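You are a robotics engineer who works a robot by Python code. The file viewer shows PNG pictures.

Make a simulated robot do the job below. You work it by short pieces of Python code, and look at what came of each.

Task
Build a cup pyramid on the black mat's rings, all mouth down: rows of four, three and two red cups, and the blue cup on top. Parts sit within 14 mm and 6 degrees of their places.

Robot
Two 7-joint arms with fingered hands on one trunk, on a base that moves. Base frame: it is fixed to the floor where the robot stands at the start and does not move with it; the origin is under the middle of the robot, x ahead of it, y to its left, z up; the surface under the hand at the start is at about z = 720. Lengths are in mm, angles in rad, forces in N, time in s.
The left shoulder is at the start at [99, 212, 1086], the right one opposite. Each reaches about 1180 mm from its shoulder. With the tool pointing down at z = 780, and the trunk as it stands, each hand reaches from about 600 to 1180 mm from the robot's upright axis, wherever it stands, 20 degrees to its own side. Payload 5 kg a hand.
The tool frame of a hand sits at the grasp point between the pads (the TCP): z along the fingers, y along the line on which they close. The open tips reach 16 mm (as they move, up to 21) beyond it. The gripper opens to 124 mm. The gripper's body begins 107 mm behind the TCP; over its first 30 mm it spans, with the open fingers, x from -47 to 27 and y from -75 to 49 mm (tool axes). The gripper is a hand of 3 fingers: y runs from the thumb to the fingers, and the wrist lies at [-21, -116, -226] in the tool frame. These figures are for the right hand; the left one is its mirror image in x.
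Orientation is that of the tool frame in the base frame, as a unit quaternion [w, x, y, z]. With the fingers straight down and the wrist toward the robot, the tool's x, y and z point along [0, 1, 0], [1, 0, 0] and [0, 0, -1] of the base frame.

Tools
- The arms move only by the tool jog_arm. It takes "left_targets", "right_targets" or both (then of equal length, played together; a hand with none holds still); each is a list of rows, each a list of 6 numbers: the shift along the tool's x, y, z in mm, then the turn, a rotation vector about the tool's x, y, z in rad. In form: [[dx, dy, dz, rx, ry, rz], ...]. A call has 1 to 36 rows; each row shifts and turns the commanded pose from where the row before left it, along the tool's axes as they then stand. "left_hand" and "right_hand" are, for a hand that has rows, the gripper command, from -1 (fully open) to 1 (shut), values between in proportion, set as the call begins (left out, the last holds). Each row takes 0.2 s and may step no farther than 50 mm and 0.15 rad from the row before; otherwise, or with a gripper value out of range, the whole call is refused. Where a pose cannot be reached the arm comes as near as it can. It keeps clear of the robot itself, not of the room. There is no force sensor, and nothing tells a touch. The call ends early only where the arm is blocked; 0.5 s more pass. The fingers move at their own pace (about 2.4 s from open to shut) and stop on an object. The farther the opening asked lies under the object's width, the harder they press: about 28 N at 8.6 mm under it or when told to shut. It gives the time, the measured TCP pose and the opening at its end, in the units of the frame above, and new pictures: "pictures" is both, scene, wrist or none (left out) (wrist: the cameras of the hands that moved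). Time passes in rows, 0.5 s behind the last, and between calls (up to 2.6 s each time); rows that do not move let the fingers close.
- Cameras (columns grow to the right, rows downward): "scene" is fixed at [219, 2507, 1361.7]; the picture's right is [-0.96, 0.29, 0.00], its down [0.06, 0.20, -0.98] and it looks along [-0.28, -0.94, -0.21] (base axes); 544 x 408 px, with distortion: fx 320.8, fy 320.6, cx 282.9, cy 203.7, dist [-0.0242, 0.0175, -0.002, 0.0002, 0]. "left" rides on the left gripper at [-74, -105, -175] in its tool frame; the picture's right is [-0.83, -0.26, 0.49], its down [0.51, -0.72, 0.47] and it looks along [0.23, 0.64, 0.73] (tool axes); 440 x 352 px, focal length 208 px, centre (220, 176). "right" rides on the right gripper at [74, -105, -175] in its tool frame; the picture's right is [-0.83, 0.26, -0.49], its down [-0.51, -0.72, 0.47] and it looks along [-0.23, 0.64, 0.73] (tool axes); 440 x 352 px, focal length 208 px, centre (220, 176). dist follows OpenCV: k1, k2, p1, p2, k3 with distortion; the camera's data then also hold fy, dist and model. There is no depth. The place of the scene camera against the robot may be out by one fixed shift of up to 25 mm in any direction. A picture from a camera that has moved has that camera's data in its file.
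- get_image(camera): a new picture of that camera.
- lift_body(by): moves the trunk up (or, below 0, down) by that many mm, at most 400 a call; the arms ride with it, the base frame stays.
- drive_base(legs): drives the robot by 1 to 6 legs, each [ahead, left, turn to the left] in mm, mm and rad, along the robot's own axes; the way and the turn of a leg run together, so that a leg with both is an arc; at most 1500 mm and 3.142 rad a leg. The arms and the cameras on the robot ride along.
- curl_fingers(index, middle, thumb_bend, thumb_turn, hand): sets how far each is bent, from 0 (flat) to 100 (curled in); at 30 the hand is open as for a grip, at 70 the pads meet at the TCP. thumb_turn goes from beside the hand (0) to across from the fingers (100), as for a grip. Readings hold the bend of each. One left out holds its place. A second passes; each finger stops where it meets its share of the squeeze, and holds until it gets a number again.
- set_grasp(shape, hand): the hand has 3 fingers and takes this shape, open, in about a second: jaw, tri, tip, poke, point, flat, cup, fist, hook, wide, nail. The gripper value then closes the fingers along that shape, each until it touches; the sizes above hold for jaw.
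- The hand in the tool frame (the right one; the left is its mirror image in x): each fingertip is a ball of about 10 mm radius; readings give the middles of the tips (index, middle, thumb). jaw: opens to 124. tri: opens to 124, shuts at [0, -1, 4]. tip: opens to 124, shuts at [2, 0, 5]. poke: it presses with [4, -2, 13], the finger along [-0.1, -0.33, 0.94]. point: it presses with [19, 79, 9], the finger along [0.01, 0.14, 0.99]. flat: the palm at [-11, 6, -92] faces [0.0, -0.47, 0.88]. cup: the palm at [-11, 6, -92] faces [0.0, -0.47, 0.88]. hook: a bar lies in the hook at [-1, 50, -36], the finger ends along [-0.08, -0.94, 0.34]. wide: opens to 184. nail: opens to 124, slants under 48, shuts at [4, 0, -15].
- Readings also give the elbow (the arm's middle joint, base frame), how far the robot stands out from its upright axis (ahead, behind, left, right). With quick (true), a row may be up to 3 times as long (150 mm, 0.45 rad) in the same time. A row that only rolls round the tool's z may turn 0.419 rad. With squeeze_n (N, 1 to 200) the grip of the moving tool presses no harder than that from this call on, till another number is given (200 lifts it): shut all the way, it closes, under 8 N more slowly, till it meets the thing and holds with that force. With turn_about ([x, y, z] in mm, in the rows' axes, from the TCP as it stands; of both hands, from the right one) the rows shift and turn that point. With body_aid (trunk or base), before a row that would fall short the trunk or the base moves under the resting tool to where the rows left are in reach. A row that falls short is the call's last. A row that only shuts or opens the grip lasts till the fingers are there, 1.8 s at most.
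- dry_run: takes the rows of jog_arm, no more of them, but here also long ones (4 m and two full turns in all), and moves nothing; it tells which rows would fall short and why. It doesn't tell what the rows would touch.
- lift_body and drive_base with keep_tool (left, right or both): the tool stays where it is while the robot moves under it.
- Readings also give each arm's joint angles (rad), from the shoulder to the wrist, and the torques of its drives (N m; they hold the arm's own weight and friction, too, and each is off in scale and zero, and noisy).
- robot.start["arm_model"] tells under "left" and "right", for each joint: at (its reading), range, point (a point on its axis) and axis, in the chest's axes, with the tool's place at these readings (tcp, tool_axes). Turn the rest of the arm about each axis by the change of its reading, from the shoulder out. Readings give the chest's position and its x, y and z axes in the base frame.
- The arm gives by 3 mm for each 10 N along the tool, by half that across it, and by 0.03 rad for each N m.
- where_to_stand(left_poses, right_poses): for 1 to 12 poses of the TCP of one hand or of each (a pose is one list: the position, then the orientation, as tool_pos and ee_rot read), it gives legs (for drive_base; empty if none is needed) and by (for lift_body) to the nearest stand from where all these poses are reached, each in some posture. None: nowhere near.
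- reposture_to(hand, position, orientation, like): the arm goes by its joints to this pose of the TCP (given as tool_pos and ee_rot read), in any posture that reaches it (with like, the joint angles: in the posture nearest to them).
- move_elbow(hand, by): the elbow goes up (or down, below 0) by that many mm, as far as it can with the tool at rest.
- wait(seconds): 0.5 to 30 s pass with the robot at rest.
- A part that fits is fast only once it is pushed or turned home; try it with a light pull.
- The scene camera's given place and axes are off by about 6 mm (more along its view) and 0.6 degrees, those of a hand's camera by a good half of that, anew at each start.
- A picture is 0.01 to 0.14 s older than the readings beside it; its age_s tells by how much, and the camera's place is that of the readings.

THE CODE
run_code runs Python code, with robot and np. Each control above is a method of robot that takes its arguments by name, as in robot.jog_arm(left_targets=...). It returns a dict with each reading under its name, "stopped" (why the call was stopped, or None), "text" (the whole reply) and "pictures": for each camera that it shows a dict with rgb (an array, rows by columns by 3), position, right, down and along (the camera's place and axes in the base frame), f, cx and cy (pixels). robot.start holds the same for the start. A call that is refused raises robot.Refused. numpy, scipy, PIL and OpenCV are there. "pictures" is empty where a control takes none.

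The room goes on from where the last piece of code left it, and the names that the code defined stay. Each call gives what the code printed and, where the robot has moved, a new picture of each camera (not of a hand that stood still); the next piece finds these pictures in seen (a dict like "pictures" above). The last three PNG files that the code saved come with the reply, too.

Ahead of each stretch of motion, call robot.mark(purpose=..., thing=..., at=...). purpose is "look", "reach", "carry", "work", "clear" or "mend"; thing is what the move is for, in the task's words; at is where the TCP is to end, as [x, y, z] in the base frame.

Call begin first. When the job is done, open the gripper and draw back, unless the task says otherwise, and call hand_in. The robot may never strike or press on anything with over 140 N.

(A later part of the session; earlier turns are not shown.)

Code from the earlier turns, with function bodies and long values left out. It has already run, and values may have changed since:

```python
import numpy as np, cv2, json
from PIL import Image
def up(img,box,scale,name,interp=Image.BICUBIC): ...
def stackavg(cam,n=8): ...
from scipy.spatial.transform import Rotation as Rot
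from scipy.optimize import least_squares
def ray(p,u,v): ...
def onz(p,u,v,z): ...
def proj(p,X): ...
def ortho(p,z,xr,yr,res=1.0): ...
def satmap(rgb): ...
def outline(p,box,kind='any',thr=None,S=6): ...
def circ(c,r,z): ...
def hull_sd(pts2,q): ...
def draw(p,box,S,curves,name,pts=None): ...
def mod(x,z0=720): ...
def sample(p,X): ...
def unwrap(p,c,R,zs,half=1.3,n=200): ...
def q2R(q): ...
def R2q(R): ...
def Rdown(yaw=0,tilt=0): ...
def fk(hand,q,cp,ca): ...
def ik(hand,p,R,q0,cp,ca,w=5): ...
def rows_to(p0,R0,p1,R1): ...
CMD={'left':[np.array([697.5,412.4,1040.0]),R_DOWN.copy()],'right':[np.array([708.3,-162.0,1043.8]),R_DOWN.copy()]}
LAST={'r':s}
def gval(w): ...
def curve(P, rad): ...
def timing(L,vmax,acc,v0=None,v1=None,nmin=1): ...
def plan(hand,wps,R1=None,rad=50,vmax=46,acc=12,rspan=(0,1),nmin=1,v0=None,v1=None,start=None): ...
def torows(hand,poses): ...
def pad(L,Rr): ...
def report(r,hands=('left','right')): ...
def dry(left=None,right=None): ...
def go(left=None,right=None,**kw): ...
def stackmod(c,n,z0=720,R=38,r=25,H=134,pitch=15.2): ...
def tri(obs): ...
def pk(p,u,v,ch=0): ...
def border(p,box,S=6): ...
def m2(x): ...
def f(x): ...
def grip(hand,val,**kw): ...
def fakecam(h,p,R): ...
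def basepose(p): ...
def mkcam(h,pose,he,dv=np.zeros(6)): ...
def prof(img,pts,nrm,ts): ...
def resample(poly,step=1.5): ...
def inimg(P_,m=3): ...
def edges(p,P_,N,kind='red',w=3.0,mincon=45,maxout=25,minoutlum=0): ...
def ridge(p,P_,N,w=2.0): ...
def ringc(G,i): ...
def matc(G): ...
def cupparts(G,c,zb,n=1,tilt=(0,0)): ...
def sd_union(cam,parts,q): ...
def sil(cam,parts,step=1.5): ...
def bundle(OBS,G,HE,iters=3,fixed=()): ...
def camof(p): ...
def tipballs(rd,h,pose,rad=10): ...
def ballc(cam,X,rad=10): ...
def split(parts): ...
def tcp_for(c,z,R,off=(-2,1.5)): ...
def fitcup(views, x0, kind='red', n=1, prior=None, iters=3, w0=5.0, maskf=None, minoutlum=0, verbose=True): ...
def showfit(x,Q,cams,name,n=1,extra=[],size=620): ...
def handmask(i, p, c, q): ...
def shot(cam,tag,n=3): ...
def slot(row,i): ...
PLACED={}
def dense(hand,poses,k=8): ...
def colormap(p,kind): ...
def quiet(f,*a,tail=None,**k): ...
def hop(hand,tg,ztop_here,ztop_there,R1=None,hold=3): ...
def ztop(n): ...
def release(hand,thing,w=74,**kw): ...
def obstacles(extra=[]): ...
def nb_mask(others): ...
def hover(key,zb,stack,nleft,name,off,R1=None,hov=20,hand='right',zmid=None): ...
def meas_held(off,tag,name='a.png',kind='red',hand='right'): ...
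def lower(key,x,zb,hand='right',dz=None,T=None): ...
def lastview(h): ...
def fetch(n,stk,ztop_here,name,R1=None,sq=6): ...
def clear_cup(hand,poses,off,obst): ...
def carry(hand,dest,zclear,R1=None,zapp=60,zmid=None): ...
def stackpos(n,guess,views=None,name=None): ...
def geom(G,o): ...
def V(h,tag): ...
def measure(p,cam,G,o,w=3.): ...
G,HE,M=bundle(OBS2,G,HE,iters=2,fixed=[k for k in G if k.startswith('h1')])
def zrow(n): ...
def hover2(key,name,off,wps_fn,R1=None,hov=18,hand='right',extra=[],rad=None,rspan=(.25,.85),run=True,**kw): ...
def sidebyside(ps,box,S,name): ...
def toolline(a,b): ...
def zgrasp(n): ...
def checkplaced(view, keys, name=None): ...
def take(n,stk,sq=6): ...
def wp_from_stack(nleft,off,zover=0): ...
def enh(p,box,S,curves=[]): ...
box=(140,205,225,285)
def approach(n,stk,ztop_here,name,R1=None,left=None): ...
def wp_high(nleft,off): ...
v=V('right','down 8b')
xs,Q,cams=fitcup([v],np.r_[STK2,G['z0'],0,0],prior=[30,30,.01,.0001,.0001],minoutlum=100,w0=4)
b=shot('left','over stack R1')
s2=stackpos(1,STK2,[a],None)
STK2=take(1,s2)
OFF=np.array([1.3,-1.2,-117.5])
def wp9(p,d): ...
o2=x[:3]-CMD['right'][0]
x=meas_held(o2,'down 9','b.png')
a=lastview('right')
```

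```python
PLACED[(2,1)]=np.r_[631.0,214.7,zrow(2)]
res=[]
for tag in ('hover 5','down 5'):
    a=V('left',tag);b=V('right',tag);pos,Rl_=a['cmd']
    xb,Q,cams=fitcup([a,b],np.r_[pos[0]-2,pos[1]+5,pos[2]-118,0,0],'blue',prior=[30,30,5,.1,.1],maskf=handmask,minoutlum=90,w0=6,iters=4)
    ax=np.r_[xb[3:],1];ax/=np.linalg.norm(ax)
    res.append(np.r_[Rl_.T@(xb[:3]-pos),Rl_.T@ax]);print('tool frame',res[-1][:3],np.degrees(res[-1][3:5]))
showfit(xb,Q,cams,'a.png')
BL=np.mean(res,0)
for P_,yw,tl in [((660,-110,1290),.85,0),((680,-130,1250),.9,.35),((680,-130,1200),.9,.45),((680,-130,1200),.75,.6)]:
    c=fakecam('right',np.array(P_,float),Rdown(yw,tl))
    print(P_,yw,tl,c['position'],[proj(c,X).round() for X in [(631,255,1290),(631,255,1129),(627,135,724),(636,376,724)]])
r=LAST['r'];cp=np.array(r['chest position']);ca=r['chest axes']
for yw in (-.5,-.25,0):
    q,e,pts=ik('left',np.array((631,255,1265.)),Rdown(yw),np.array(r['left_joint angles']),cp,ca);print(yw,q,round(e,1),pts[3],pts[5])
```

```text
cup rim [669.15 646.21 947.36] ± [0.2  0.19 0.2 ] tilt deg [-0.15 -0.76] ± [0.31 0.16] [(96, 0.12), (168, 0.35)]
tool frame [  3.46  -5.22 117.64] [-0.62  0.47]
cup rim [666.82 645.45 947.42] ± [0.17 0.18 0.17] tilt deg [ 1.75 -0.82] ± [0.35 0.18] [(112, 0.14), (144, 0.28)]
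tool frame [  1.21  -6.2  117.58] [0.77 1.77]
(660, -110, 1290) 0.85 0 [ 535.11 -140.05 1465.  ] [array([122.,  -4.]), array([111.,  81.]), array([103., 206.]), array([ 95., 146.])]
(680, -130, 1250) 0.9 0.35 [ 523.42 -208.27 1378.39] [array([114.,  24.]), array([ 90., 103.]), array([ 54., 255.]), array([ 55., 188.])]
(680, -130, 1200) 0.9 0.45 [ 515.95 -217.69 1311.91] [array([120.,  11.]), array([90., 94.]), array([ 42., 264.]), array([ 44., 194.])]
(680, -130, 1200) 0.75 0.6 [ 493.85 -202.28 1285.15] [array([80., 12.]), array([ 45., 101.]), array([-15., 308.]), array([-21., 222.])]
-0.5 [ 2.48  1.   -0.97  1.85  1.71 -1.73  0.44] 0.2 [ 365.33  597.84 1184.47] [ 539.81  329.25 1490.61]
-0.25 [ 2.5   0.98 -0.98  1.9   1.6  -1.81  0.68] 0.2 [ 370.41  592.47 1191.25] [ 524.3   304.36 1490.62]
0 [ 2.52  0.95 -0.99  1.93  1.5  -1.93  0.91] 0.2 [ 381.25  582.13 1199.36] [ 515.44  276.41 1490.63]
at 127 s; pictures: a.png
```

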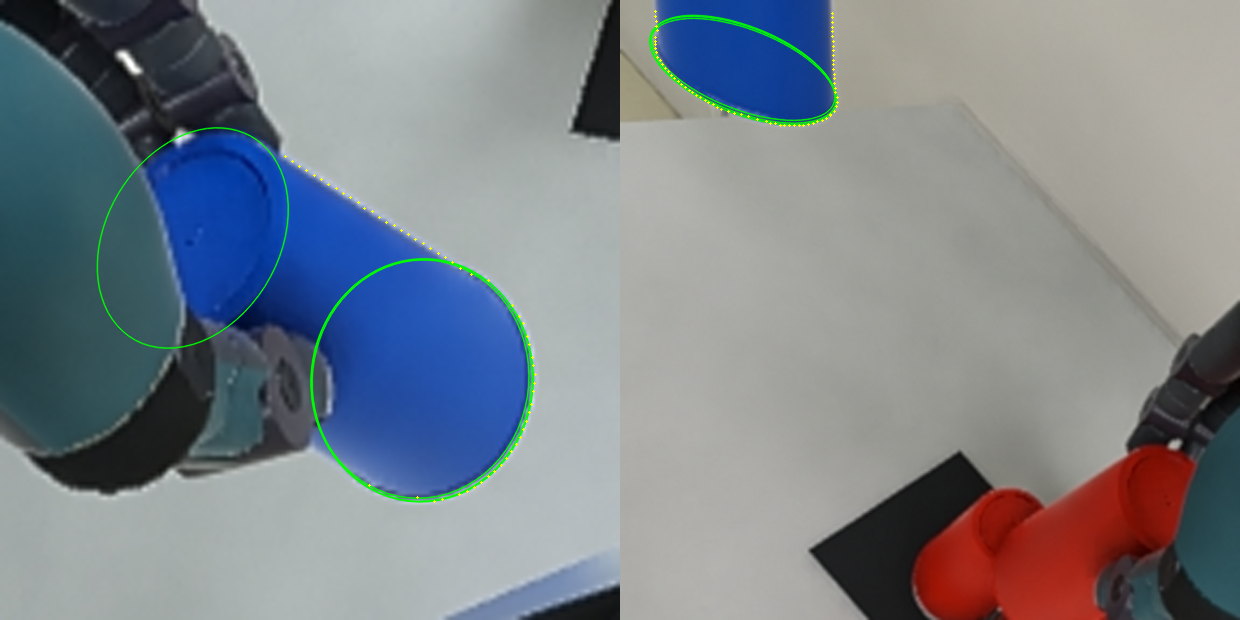

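```python
RL=Rdown(-.35);OFFB=RL@BL[:3];print(OFFB)
TB=(PLACED[(2,0)][:2]+PLACED[(2,1)][:2])/2+[.3,.3];print(TB,slot(3,0))
destB=np.r_[TB-OFFB[:2],zrow(3)+18-OFFB[2]]
p0=CMD['right'][0];parkR=np.array([680,-130,1250.])
pR=[tuple(CMD['right'])]*3+plan('right',[np.r_[p0[:2],zrow(3)+31+28],parkR],Rdown(.9,.35),rad=[(26,60)],acc=11,rspan=(.25,1))
pL=[tuple(CMD['left'])]*8+plan('left',[destB+[0,0,22],destB],RL,rad=[(50,16)],vmax=42,acc=9,v1=2.5,rspan=(0,.8))
pL,pR=pad(pL,pR)
print(len(pL),min(np.linalg.norm(a[0]-b[0]) for a,b in zip(pL,pR)),np.array(clear_cup('left',pL,OFFB,obstacles())))
print(np.array([a[0] for a in pR[2:9]]))
t=dry(pL,pR)
if 'every row' in t:
    robot.mark(purpose='carry',thing='blue cup to the top (right hand lets go and draws back)',at=[float(v) for v in destB-[0,0,18]])
    r=go(left=pL,right=pR,right_hand=gval(74))
    a=shot('left','hover blue');b=shot('right','hover blue')
    xb,Q,cams=fitcup([a,b],np.r_[CMD['left'][0]+OFFB,0,0],'blue',prior=[10,10,2,.05,.05],maskf=handmask,w0=4)
    showfit(xb,Q,cams,'a.png',extra=[circ(v,G['r'],v[2]+G['H']) for k,v in PLACED.items() if k[0]==2])
    checkplaced(b,list(PLACED),'c.png')
```

```text
[  -4.56    4.15 -117.61]
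[631.45 255.65] [632.06 256.44]
22 384.29851682310243 [293.7 288.1 288.1 293.6 154.1 153.5 154.1  18.   18. ]
[[ 630.21  217.1  1111.37]
 [ 630.21  217.1  1121.84]
 [ 630.21  217.1  1142.62]
 [ 630.67  213.89 1173.08]
 [ 635.61  179.5  1193.52]
 [ 641.8   136.32 1202.29]
 [ 648.02   92.94 1210.06]]
every row is in reach
left fingertips at the last pose, as now bent (base frame): [[656.0, 235.0, 1259.0], [666.0, 259.0, 1259.0], [603.0, 264.0, 1261.0]]
right fingertips at the last pose, as now bent (base frame): [[694.0, -100.0, 1256.0], [713.0, -115.0, 1256.0], [660.0, -155.0, 1234.0]]
t 132.9 stopped: None
  left pos [637.1, 252.2, 1264.1] d [ 1.09  0.7  -0.33] drot [ 0.    0.   -0.15] w 37.5 elbow [367.6, 593.1, 1187.7]
     q [2.499, 0.988, -0.991, 1.876, 1.637, -1.761, 0.578] tq [29.88, -6.28, 13.83, -5.59, -0.83, 1.23, 0.39] tips [[-9.1, 23.9, 5.0], [16.2, 23.7, 5.4], [-0.7, -35.8, 4.4]]
  right pos [679.7, -128.7, 1249.3] d [-0.3  1.3 -0.7] drot [-0.11 -0.17 -0.02] w 72.7 elbow [386.2, -589.8, 1165.4]
     q [2.398, 0.974, -1.044, 1.909, 1.789, -1.185, 0.168] tq [29.8, -2.83, 17.43, -5.48, -0.24, 1.72, -0.29] tips [[8.1, 47.1, 5.1], [-15.9, 47.7, 5.7], [-0.9, -48.3, 4.0]]
  chest [82.3, 0.1, 1099.0] [0.8079, 0.0, -0.5894]
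cup rim [ 629.11  250.88 1146.1 ] ± [0.15 0.16 0.22] tilt deg [3.46 2.87] ± [0.18 0.14] [(155, 0.15), (208, 0.3)]
outline px {(0, 0): (26, 0.31), (0, 1): (23, 0.4), (0, 2): (29, 0.4), (0, 3): (101, 0.36), (1, 0): (32, 0.25), (1, 1): (0, None), (1, 2): (51, 0.32), (2, 0): (53, 0.29), (2, 1): (66, 0.76)}
at 133 s; pictures: scene, right, left, a.png, c.png
```

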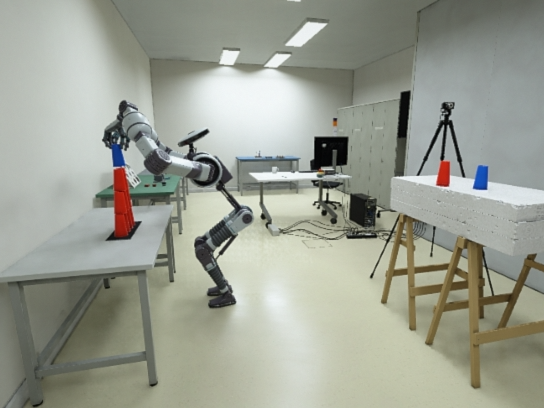

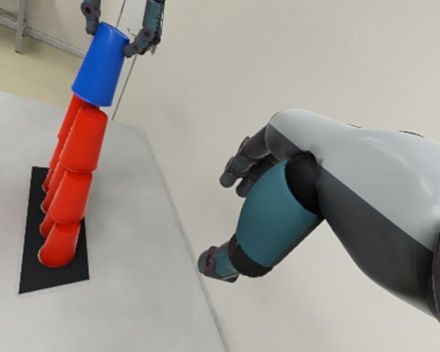

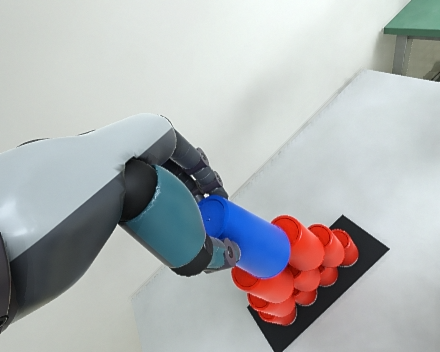

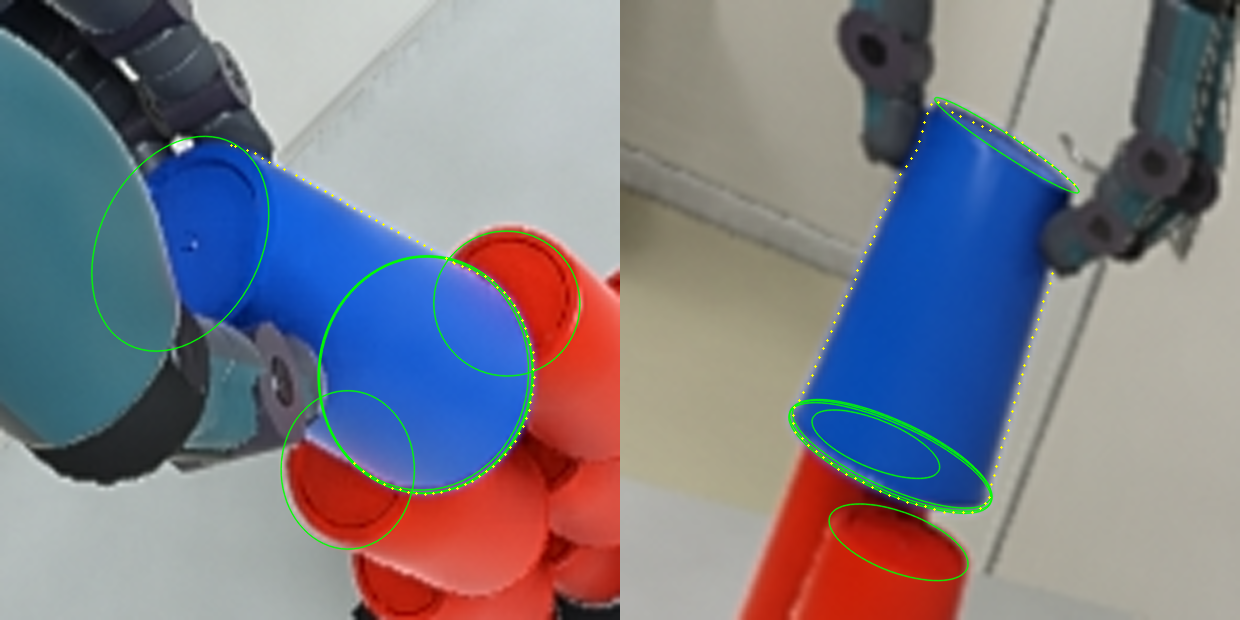

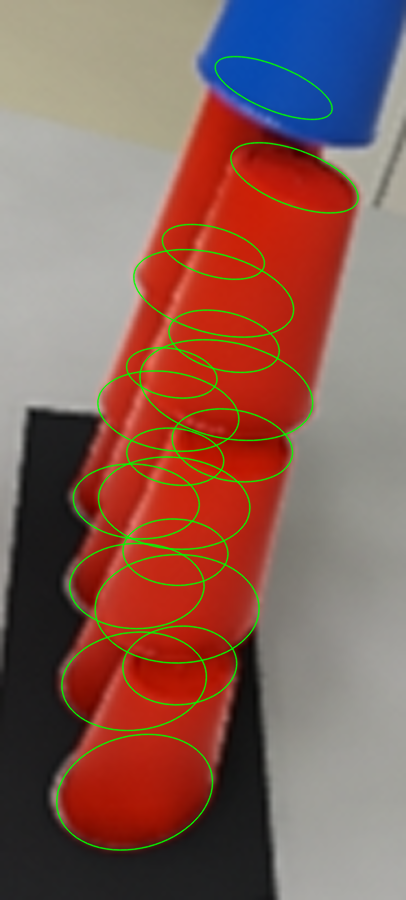

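```python
aB=V('left','hover blue');bB=V('right','hover blue')
def refine_view(p,blue=None):
    allp=sum([cupparts(G,v[:2],v[2]) for v in PLACED.values()],[]);p['dv']=np.zeros(6);h=p['hand']
    for it in range(2):
        c=camof(p);P_,N=sil(c,allp,1.0);q=edges(p,P_,N,'red',3.)
        if blue is not None: q=q[sd_union(c,cupparts(G,blue[:2],blue[2],1,blue[3:]),q)>3]
        if h=='left': q=q[~((q[:,0]<246)&(q[:,1]<276))]
        P_,N=sil(c,[matc(G)]);qm=edges(p,P_,N,'dark',3,80,190);qm=qm[sd_union(c,allp,qm)>3]
        def f(d):
            c=mkcam(h,p['bp'],HE[h],d)
            return np.r_[sd_union(c,allp,q)/.3*np.sqrt(50/len(q)),hull_sd(proj(c,matc(G)),qm)/.3*np.sqrt(25/len(qm)),d/[1,1,1,.12,.12,.12]]
        o=least_squares(f,p['dv'],loss='soft_l1',f_scale=.4);p['dv']=o.x
    print(h,'dv',o.x,np.median(np.abs(sd_union(camof(p),allp,q))))
refine_view(aB,xb);refine_view(bB,xb)
xb,Q,cams=fitcup([aB,bB],xb,'blue',prior=[10,10,5,.1,.1],maskf=handmask,w0=3)
showfit(xb,Q,cams,'a.png',extra=[circ(v,G['r'],v[2]+G['H']) for k,v in PLACED.items() if k[0]==2]+[circ(xb[:2]+xb[3:]*132,1.0,xb[2]+132)])
print('tool',RL.T@(xb[:3]-CMD['left'][0]))
sidebyside([V('left','down 5'),aB],(185,180,305,295),5,'b.png')
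```

```text
left dv [ 0.33  2.47 -1.85 -0.06 -0.05 -0.02] 0.14917982364342564
right dv [-0.96  0.48 -0.41 -0.12 -0.11 -0.  ] 0.14044741790128512
cup rim [ 629.6   253.3  1144.04] ± [0.14 0.15 0.22] tilt deg [2.65 2.66] ± [0.18 0.13] [(154, 0.15), (212, 0.24)]
tool [ -0.51  -6.64 120.39]
at 133 s; pictures: a.png, b.png
```

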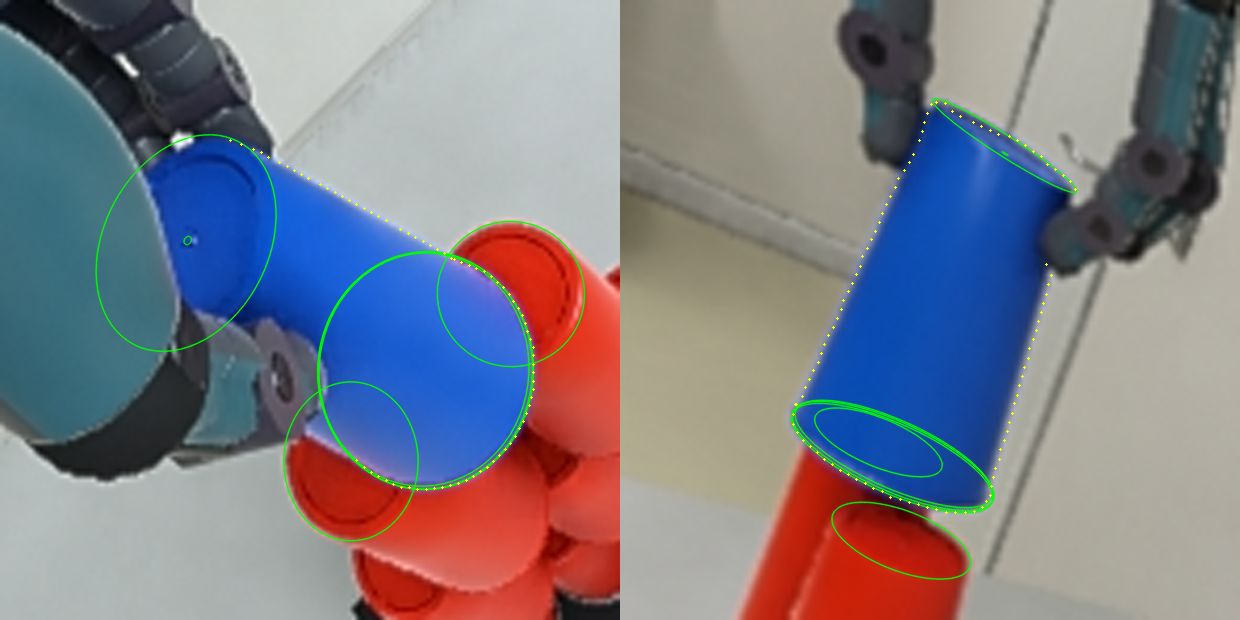

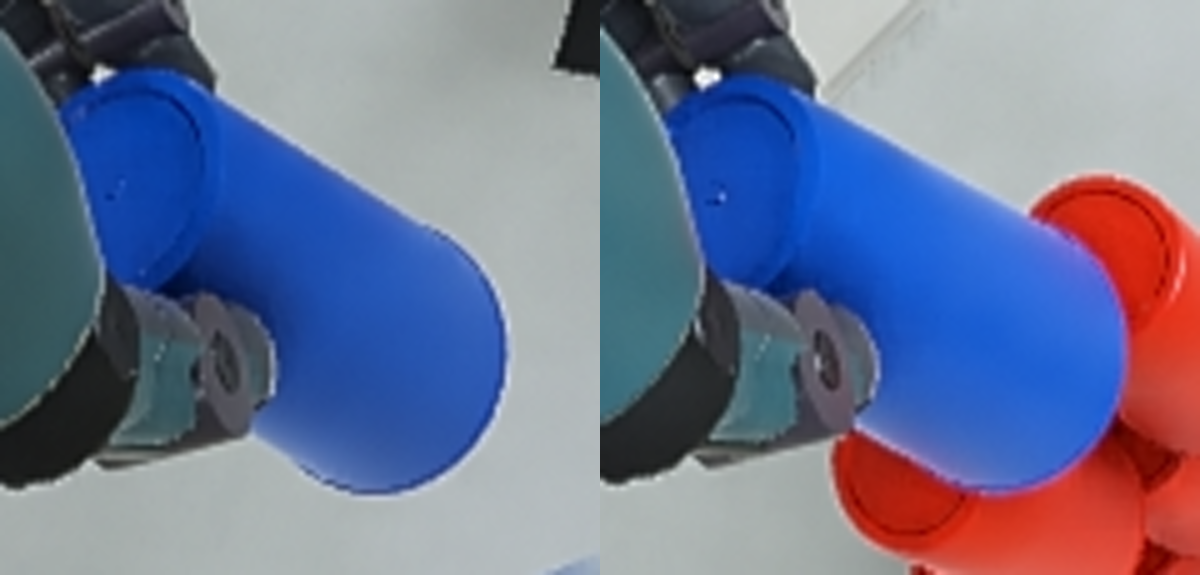

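```python
def level_move(xb,tilt,gap,T,n=4):
    p0,R0=CMD['left'];rv=np.array([tilt[1],-tilt[0],0]);rim1=np.r_[T,zrow(3)+gap];out=[]
    for t in np.arange(1,n+1)/n:
        f_=t*t*(3-2*t);Rc=Rot.from_rotvec(rv*f_).as_matrix();rim=xb[:3]+(rim1-xb[:3])*f_
        out.append((rim+Rc@(p0-xb[:3]),Rc@R0))
    return out,rim1
TB=np.array([631.5,255.6])
pL,rim1=level_move(xb,np.radians([2.35,2.4]),6,TB)
assert 'every row' in quiet(dry,left=pL)
r=go(left=pL)
aB=shot('left','blue 6');bB=shot('right','blue 6')
x0=np.r_[rim1,0,0];refine_view(aB,x0);refine_view(bB,x0)
xb,Q,cams=fitcup([aB,bB],x0,'blue',prior=[10,10,5,.1,.1],maskf=handmask,w0=3)
showfit(xb,Q,cams,'a.png',extra=[circ(v,G['r'],v[2]+G['H']) for k,v in PLACED.items() if k[0]==2]+[circ(xb[:2]+xb[3:]*132,1.0,xb[2]+132)])
print(zrow(3))
```

```text
t 133.9 stopped: None
  left pos [635.2, 249.0, 1257.0] d [2.22 0.24 1.81] drot [-0.18 -0.01 -0.15] w 36.9 elbow [368.2, 596.5, 1189.5]
     q [2.496, 0.995, -0.995, 1.925, 1.599, -1.752, 0.583] tq [29.07, -5.5, 15.3, -6.54, -0.79, 1.24, 0.68] tips [[-8.4, 25.4, 5.1], [16.2, 23.7, 5.4], [-0.7, -35.8, 4.4]]
  chest [82.2, -0.0, 1099.0] [0.8079, 0.0, -0.5893]
left dv [ 0.72  1.46 -1.32 -0.28 -0.08 -0.03] 0.17007491689527687
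right dv [-1.01  0.49 -0.14 -0.13 -0.1  -0.  ] 0.13651172943663425
cup rim [ 631.08  253.57 1135.59] ± [0.15 0.16 0.23] tilt deg [0.77 0.69] ± [0.18 0.13] [(159, 0.15), (201, 0.23)]
1128.820057597346
at 134 s; pictures: scene, left, a.png
```

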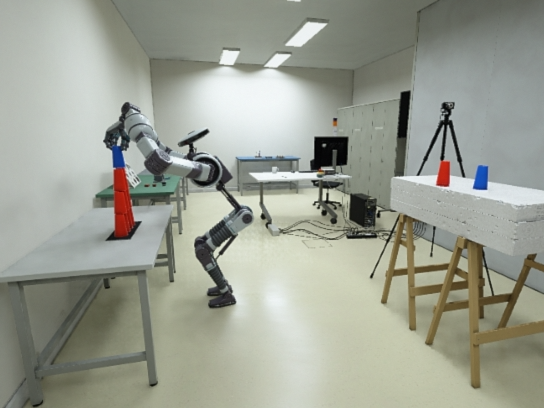

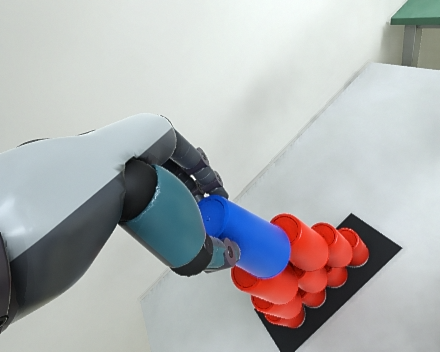

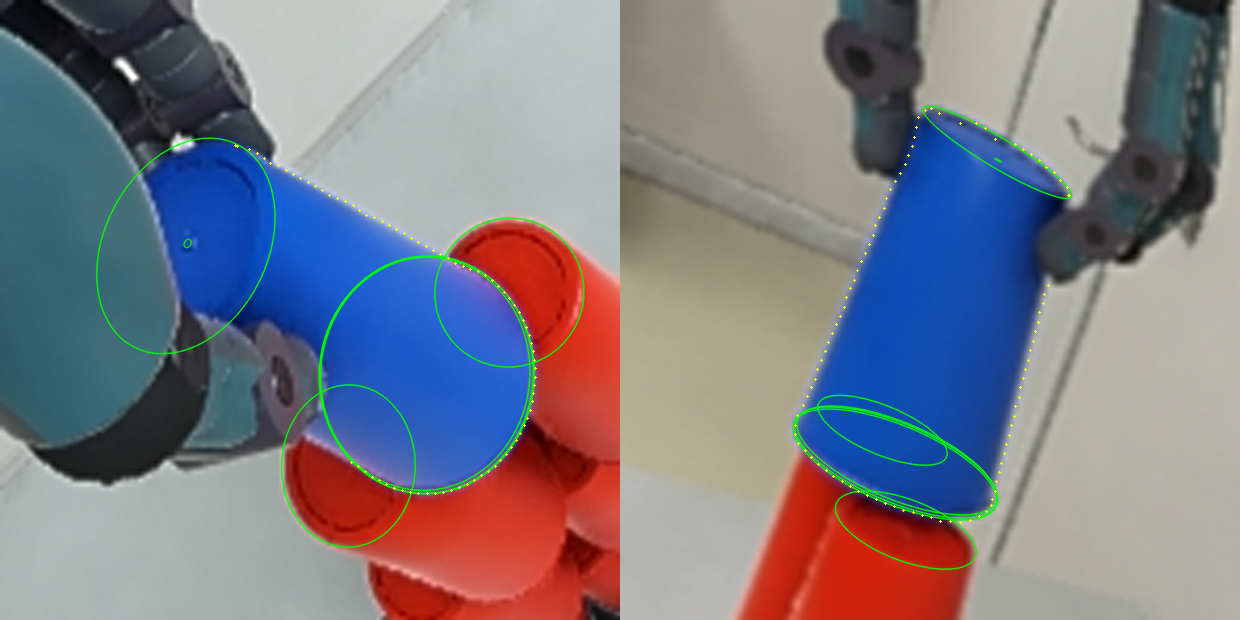

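```python
pL,rim1=level_move(xb,np.radians([.4,.4]),-.2,TB+[0,-.3],n=3)
r=go(left=pL)
aB=shot('left','blue down');bB=shot('right','blue down')
x0=np.r_[rim1,0,0];refine_view(aB,x0);refine_view(bB,x0)
xb,Q,cams=fitcup([aB,bB],x0,'blue',prior=[10,10,5,.1,.1],maskf=handmask,w0=3)
showfit(xb,Q,cams,'a.png',extra=[circ(v,G['r'],v[2]+G['H']) for k,v in PLACED.items() if k[0]==2]+[circ(xb[:2]+xb[3:]*132,1.0,xb[2]+132)])
sidebyside([V('right','blue 6'),bB],(50,10,150,150),6,'b.png')
```

```text
t 134.9 stopped: None
  left pos [632.9, 249.7, 1248.6] d [0.33 0.05 0.4 ] drot [-0.26  0.33 -0.15] w 36.9 elbow [365.7, 596.8, 1187.1]
     q [2.485, 1.004, -0.995, 1.944, 1.592, -1.749, 0.585] tq [28.51, -5.38, 14.68, -5.96, -0.7, 0.89, 0.55] tips [[-8.4, 25.4, 5.1], [16.4, 24.5, 5.1], [-0.7, -35.8, 4.4]]
  chest [82.3, -0.1, 1099.0] [0.8079, 0.0001, -0.5893]
left dv [-0.15  1.36 -0.71 -0.21  0.06 -0.05] 0.15545250543681188
right dv [-1.16  0.48 -0.07 -0.14 -0.13 -0.  ] 0.14429178273871912
cup rim [ 630.17  255.06 1129.06] ± [0.15 0.16 0.22] tilt deg [0.22 0.31] ± [0.19 0.13] [(152, 0.15), (199, 0.19)]
at 135 s; pictures: scene, left, a.png, b.png
```

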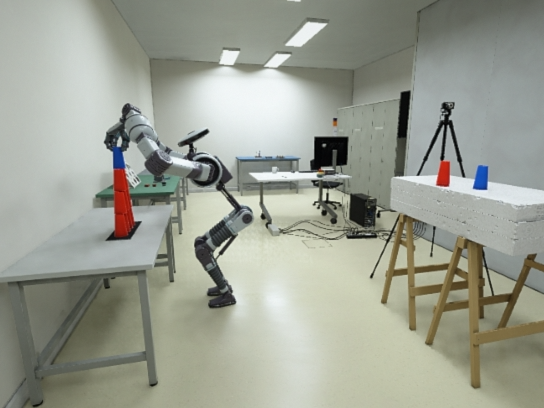

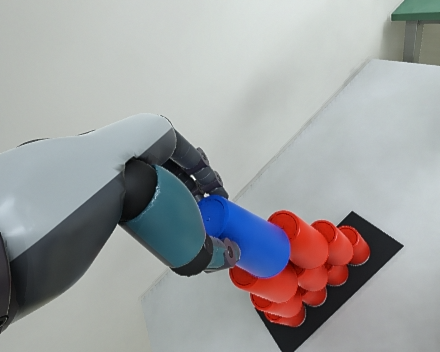

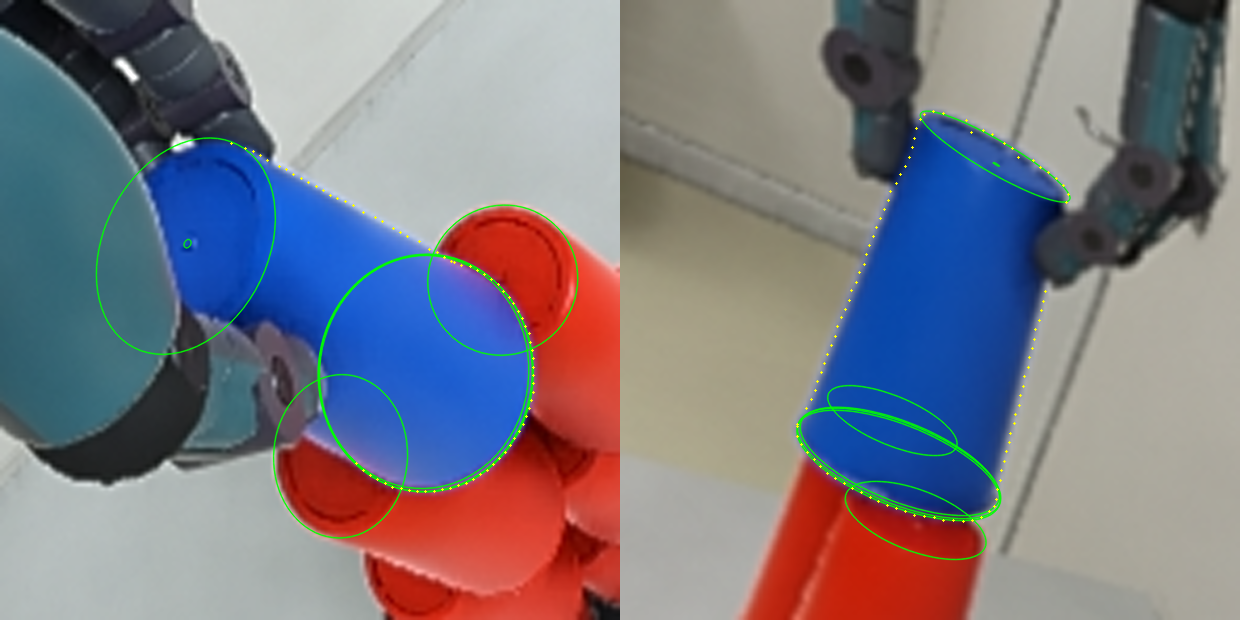

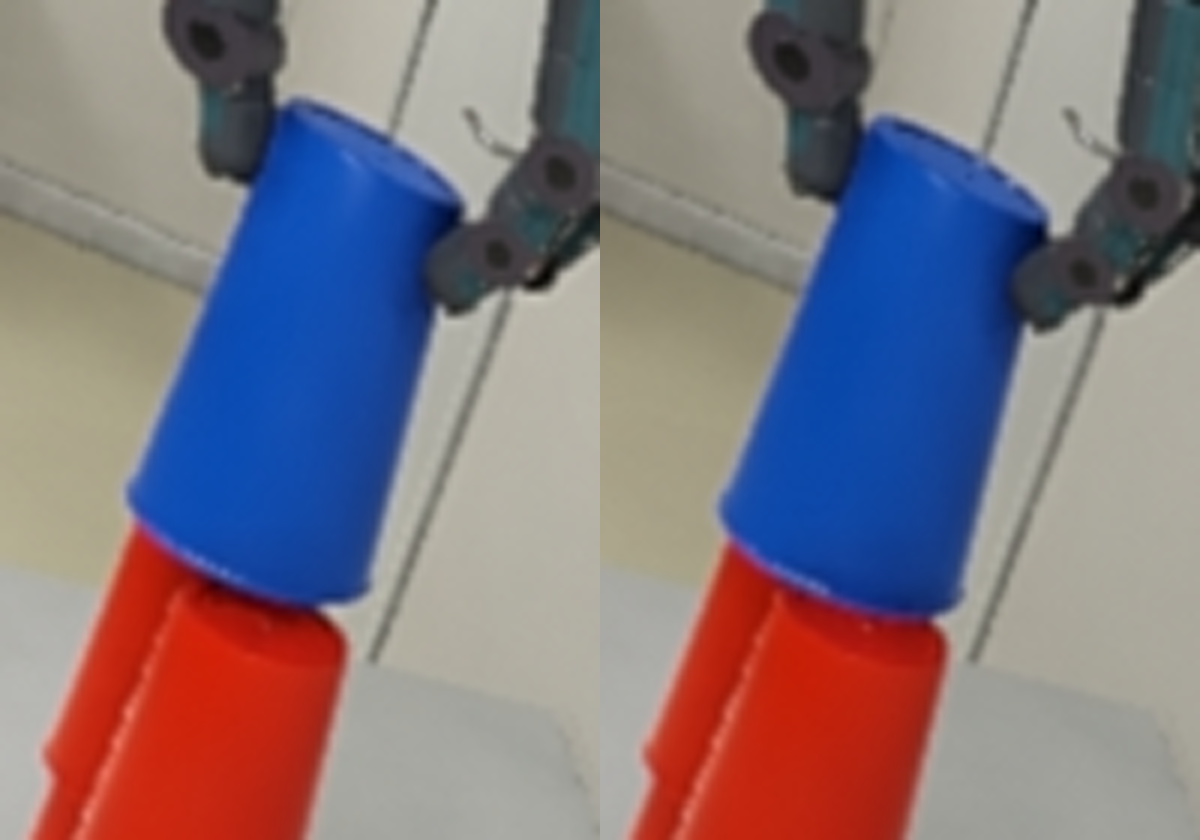

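```python
robot.mark(purpose='clear',thing='blue cup',at=[620,560,1300])
r=grip('left',gval(96))
aB=shot('left','blue free');bB=shot('right','blue free')
refine_view(aB,xb);refine_view(bB,xb)
xb,Q,cams=fitcup([aB,bB],xb,'blue',prior=[10,10,5,.1,.1],maskf=handmask,w0=4)
showfit(xb,Q,cams,'a.png',extra=[circ(v,G['r'],v[2]+G['H']) for k,v in PLACED.items() if k[0]==2])
```

```text
t 137.0 stopped: None
  left pos [632.0, 250.3, 1248.9] d [-0.57  0.65  0.7 ] drot [-0.26  0.33 -0.15] w 98.4 elbow [365.7, 596.8, 1187.1]
     q [2.485, 1.004, -0.995, 1.944, 1.592, -1.749, 0.585] tq [28.19, -6.38, 14.99, -5.1, -0.96, 1.25, 0.48] tips [[-7.9, 57.1, 4.5], [16.0, 56.8, 5.2], [0.4, -58.7, 4.4]]
  chest [82.3, -0.0, 1099.0] [0.8078, 0.0, -0.5894]
left dv [-0.06  1.09 -1.36 -0.19  0.09 -0.05] 0.14729017786364507
right dv [-1.32  0.35 -0.   -0.13 -0.15  0.01] 0.1393612287619419
cup rim [ 629.89  255.2  1129.22] ± [0.14 0.15 0.23] tilt deg [-0.34  0.2 ] ± [0.14 0.12] [(158, 0.12), (220, 0.14)]
at 137 s; pictures: scene, left, a.png
```

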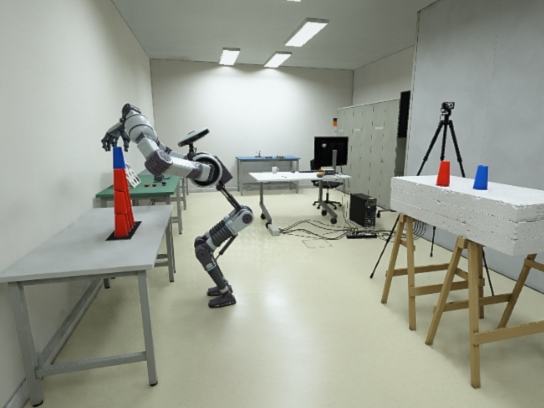

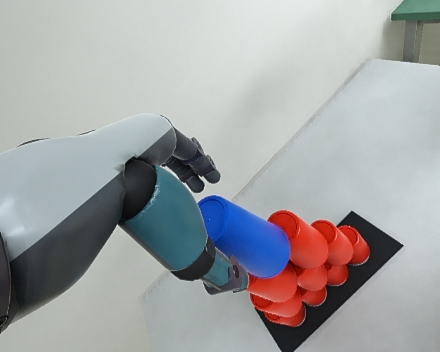

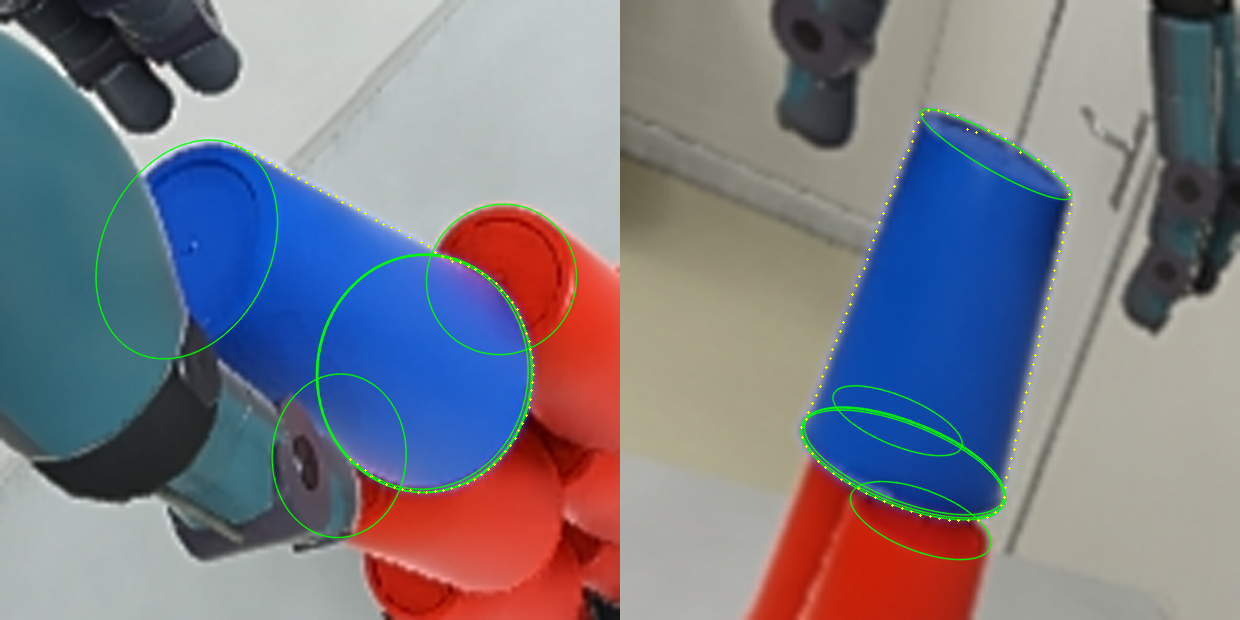

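```python
p0=CMD['left'][0]
pL=plan('left',[p0+[0,0,78],np.array([640,560,1300.])],Rdown(-.55,.25),rad=[(26,60)],vmax=42,acc=10,rspan=(.35,1))
print(np.array([a[0] for a in pL[:6]]))
if 'every row' in dry(left=pL):
    robot.mark(purpose='clear',thing='blue cup',at=[640,560,1300])
    r=go(left=pL,right=[tuple(CMD['right'])],left_hand=-1,right_hand=-1)
    FL=shot('left','final');FR=shot('right','final');FS=shot('scene','final')
    sidebyside([FR,FL],(0,0,440,352),1.6,'a.png')
    up(FS['rgb'],(70,110,190,260),7,'b.png',Image.LANCZOS)
```

```text
[[ 632.57  249.65 1257.47]
 [ 632.57  249.65 1275.75]
 [ 632.57  249.85 1303.04]
 [ 633.24  278.02 1321.28]
 [ 634.2   317.82 1320.45]
 [ 635.15  357.56 1317.09]]
every row is in reach
left fingertips at the last pose, as now bent (base frame): [[685.0, 524.0, 1309.0], [697.0, 545.0, 1309.0], [593.0, 590.0, 1281.0]]
t 140.0 stopped: None
  left pos [641.4, 560.1, 1300.6] d [1.4 0.1 0.6] drot [-0.13  0.18 -0.01] w 123.0 elbow [235.2, 667.7, 1141.0]
     q [2.452, 1.321, -0.895, 1.457, 1.845, -1.632, -0.246] tq [22.38, -9.99, 12.95, 1.74, 0.29, 1.48, 0.36] tips [[-9.4, 70.2, 3.4], [16.0, 72.1, 5.0], [0.0, -73.7, 1.3]]
  right pos [679.9, -128.7, 1249.1] d [-0.1  1.3 -0.9] drot [-0.18 -0.02 -0.  ] w 122.8 elbow [386.2, -589.8, 1165.4]
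     q [2.417, 0.974, -1.056, 1.906, 1.798, -1.183, 0.166] tq [30.23, -4.69, 17.34, -3.91, -0.27, 1.58, -0.13] tips [[8.4, 69.0, 4.8], [-15.8, 71.0, 5.8], [-0.5, -72.8, 2.2]]
  chest [84.4, 0.6, 1096.3] [0.8058, -0.0001, -0.5923]
at 140 s; pictures: scene, right, left, a.png, b.png
```

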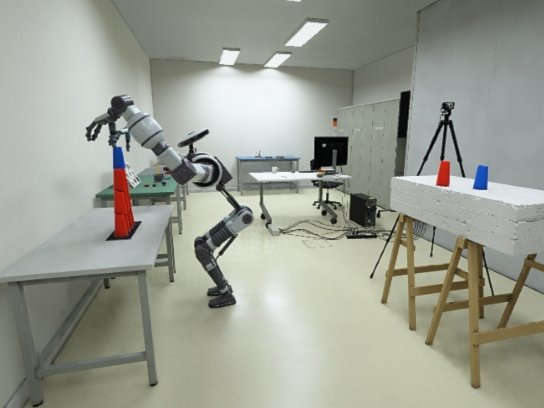

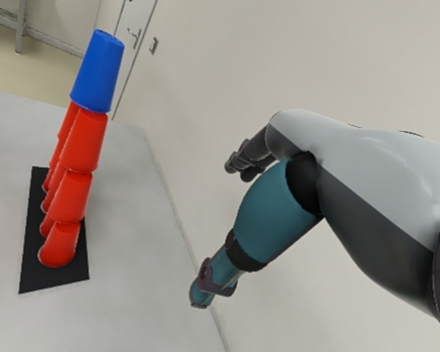

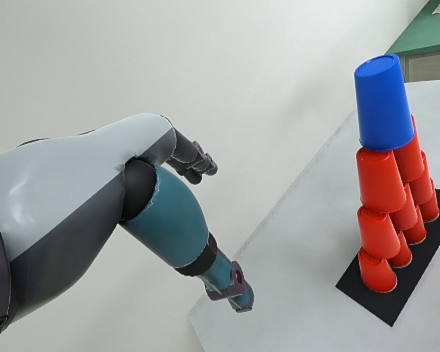

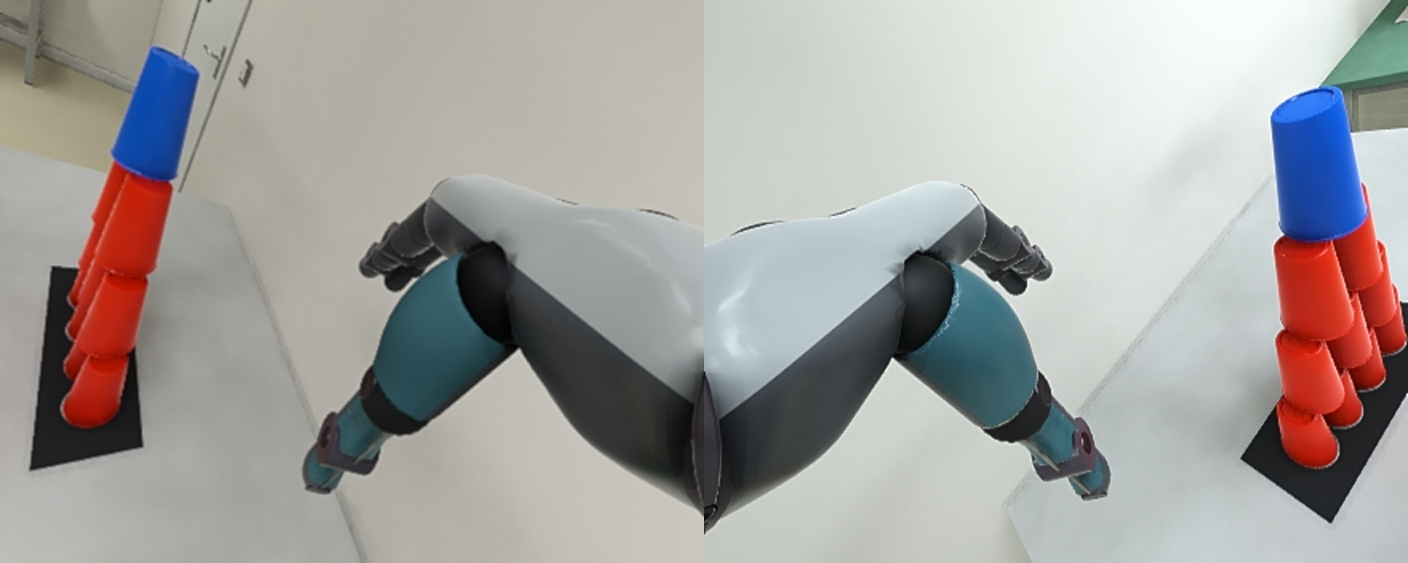

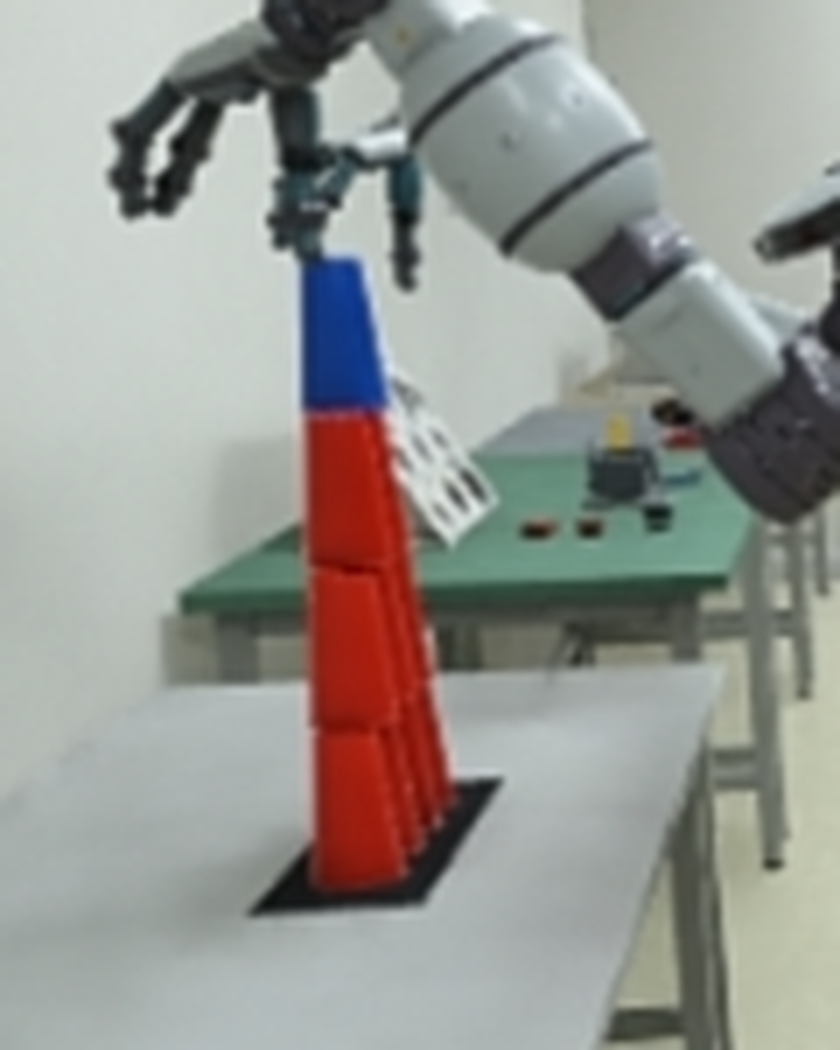

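```python
refine_view(FL,xb);refine_view(FR,xb)
xb,Q,cams=fitcup([FL,FR],xb,'blue',prior=[10,10,5,.1,.1],w0=3)
PLACED[(3,0)]=xb[:3].copy()
def ideal(row,i):
    n=4-row
    return np.array([G['mx'],G['my']])+(i-(n-1)/2)*G['rp']*np.array([np.sin(G['myaw']),-np.cos(G['myaw'])])
for k,v in PLACED.items(): print(k,v,'off place %.1f mm'%np.linalg.norm(v[:2]-ideal(*k)))
ims=[]
for p,bx in ((FR,(10,20,150,300)),(FL,(300,45,440,325))):
    c=camof(p);allp=sum([cupparts(G,v[:2],v[2]) for v in PLACED.values()],[])
    P_,N=sil(c,allp,1.0);q=edges(p,P_,N,'any',3.);e=np.abs(sd_union(c,allp,q));print(len(q),'outline error px: median %.2f, 95%% %.2f'%(np.median(e),np.percentile(e,95)))
    ims.append(draw(c,bx,3.6,[circ(v,G['R'],v[2]+1) for v in PLACED.values()]+[circ(xb,G['r'],xb[2]+G['H'])],None))
Image.fromarray(np.hstack(ims)).save('a.png')
```

```text
left dv [-1.35 -0.53 -1.28 -0.02 -0.2   0.02] 0.13229064401679125
right dv [-1.26  0.38  0.05 -0.13 -0.14  0.01] 0.13233398952544917
cup rim [ 629.71  255.06 1129.12] ± [0.19 0.39 0.18] tilt deg [-0.27  0.17] ± [0.13 0.3 ] [(226, 0.23), (219, 0.12)]
(0, 0) [636.43 376.39 723.66] off place 1.5 mm
(0, 1) [634.06 295.22 723.66] off place 0.8 mm
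(0, 2) [629.95 215.69 723.66] off place 1.4 mm
(0, 3) [627.61 135.47 723.66] off place 2.5 mm
(1, 0) [633.27 337.19 858.71] off place 2.6 mm
(1, 1) [632.2  254.8  858.71] off place 1.6 mm
(1, 2) [629.4  174.   858.71] off place 3.5 mm
(2, 0) [631.3  296.   993.77] off place 2.3 mm
(2, 1) [631.   214.7  993.77] off place 2.3 mm
(3, 0) [ 629.71  255.06 1129.12] off place 2.7 mm
545 outline error px: median 0.19, 95% 0.67
554 outline error px: median 0.20, 95% 0.91
at 140 s; pictures: a.png
```

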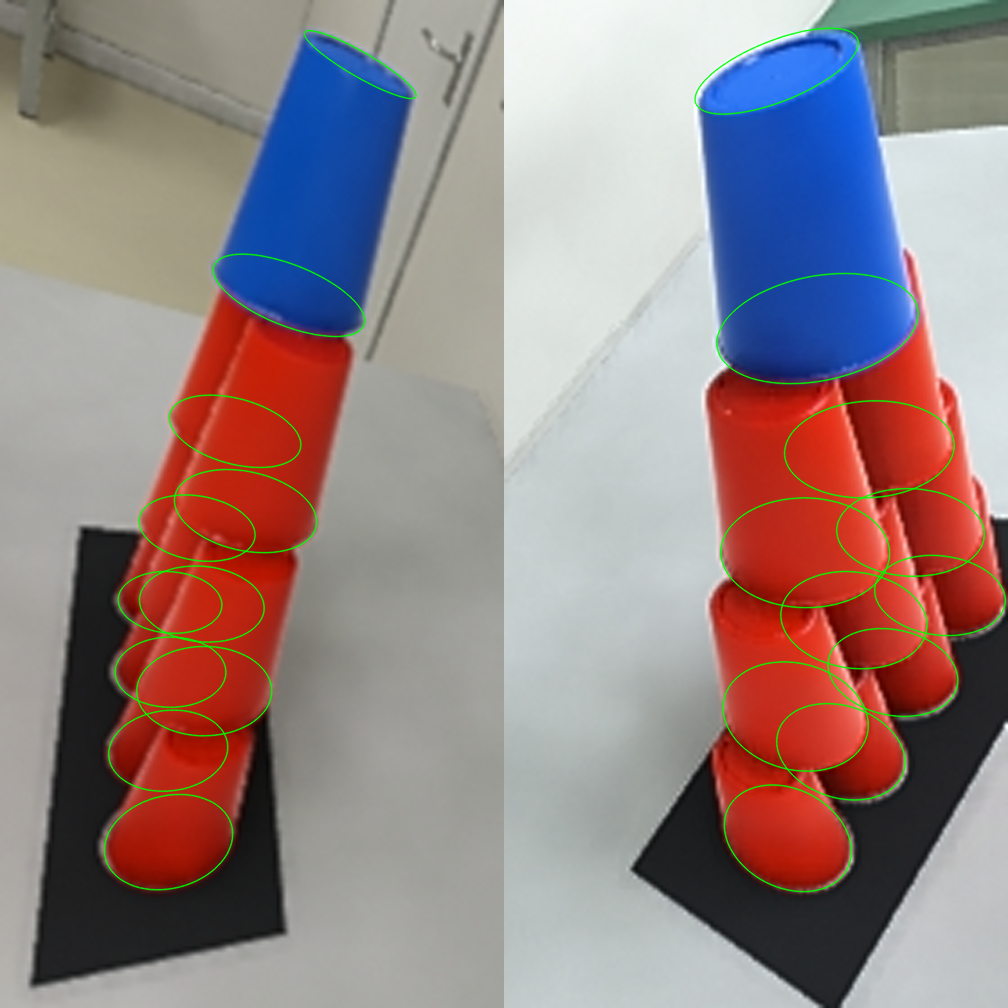

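Request:
hand_in()

```text
Handed in.
```

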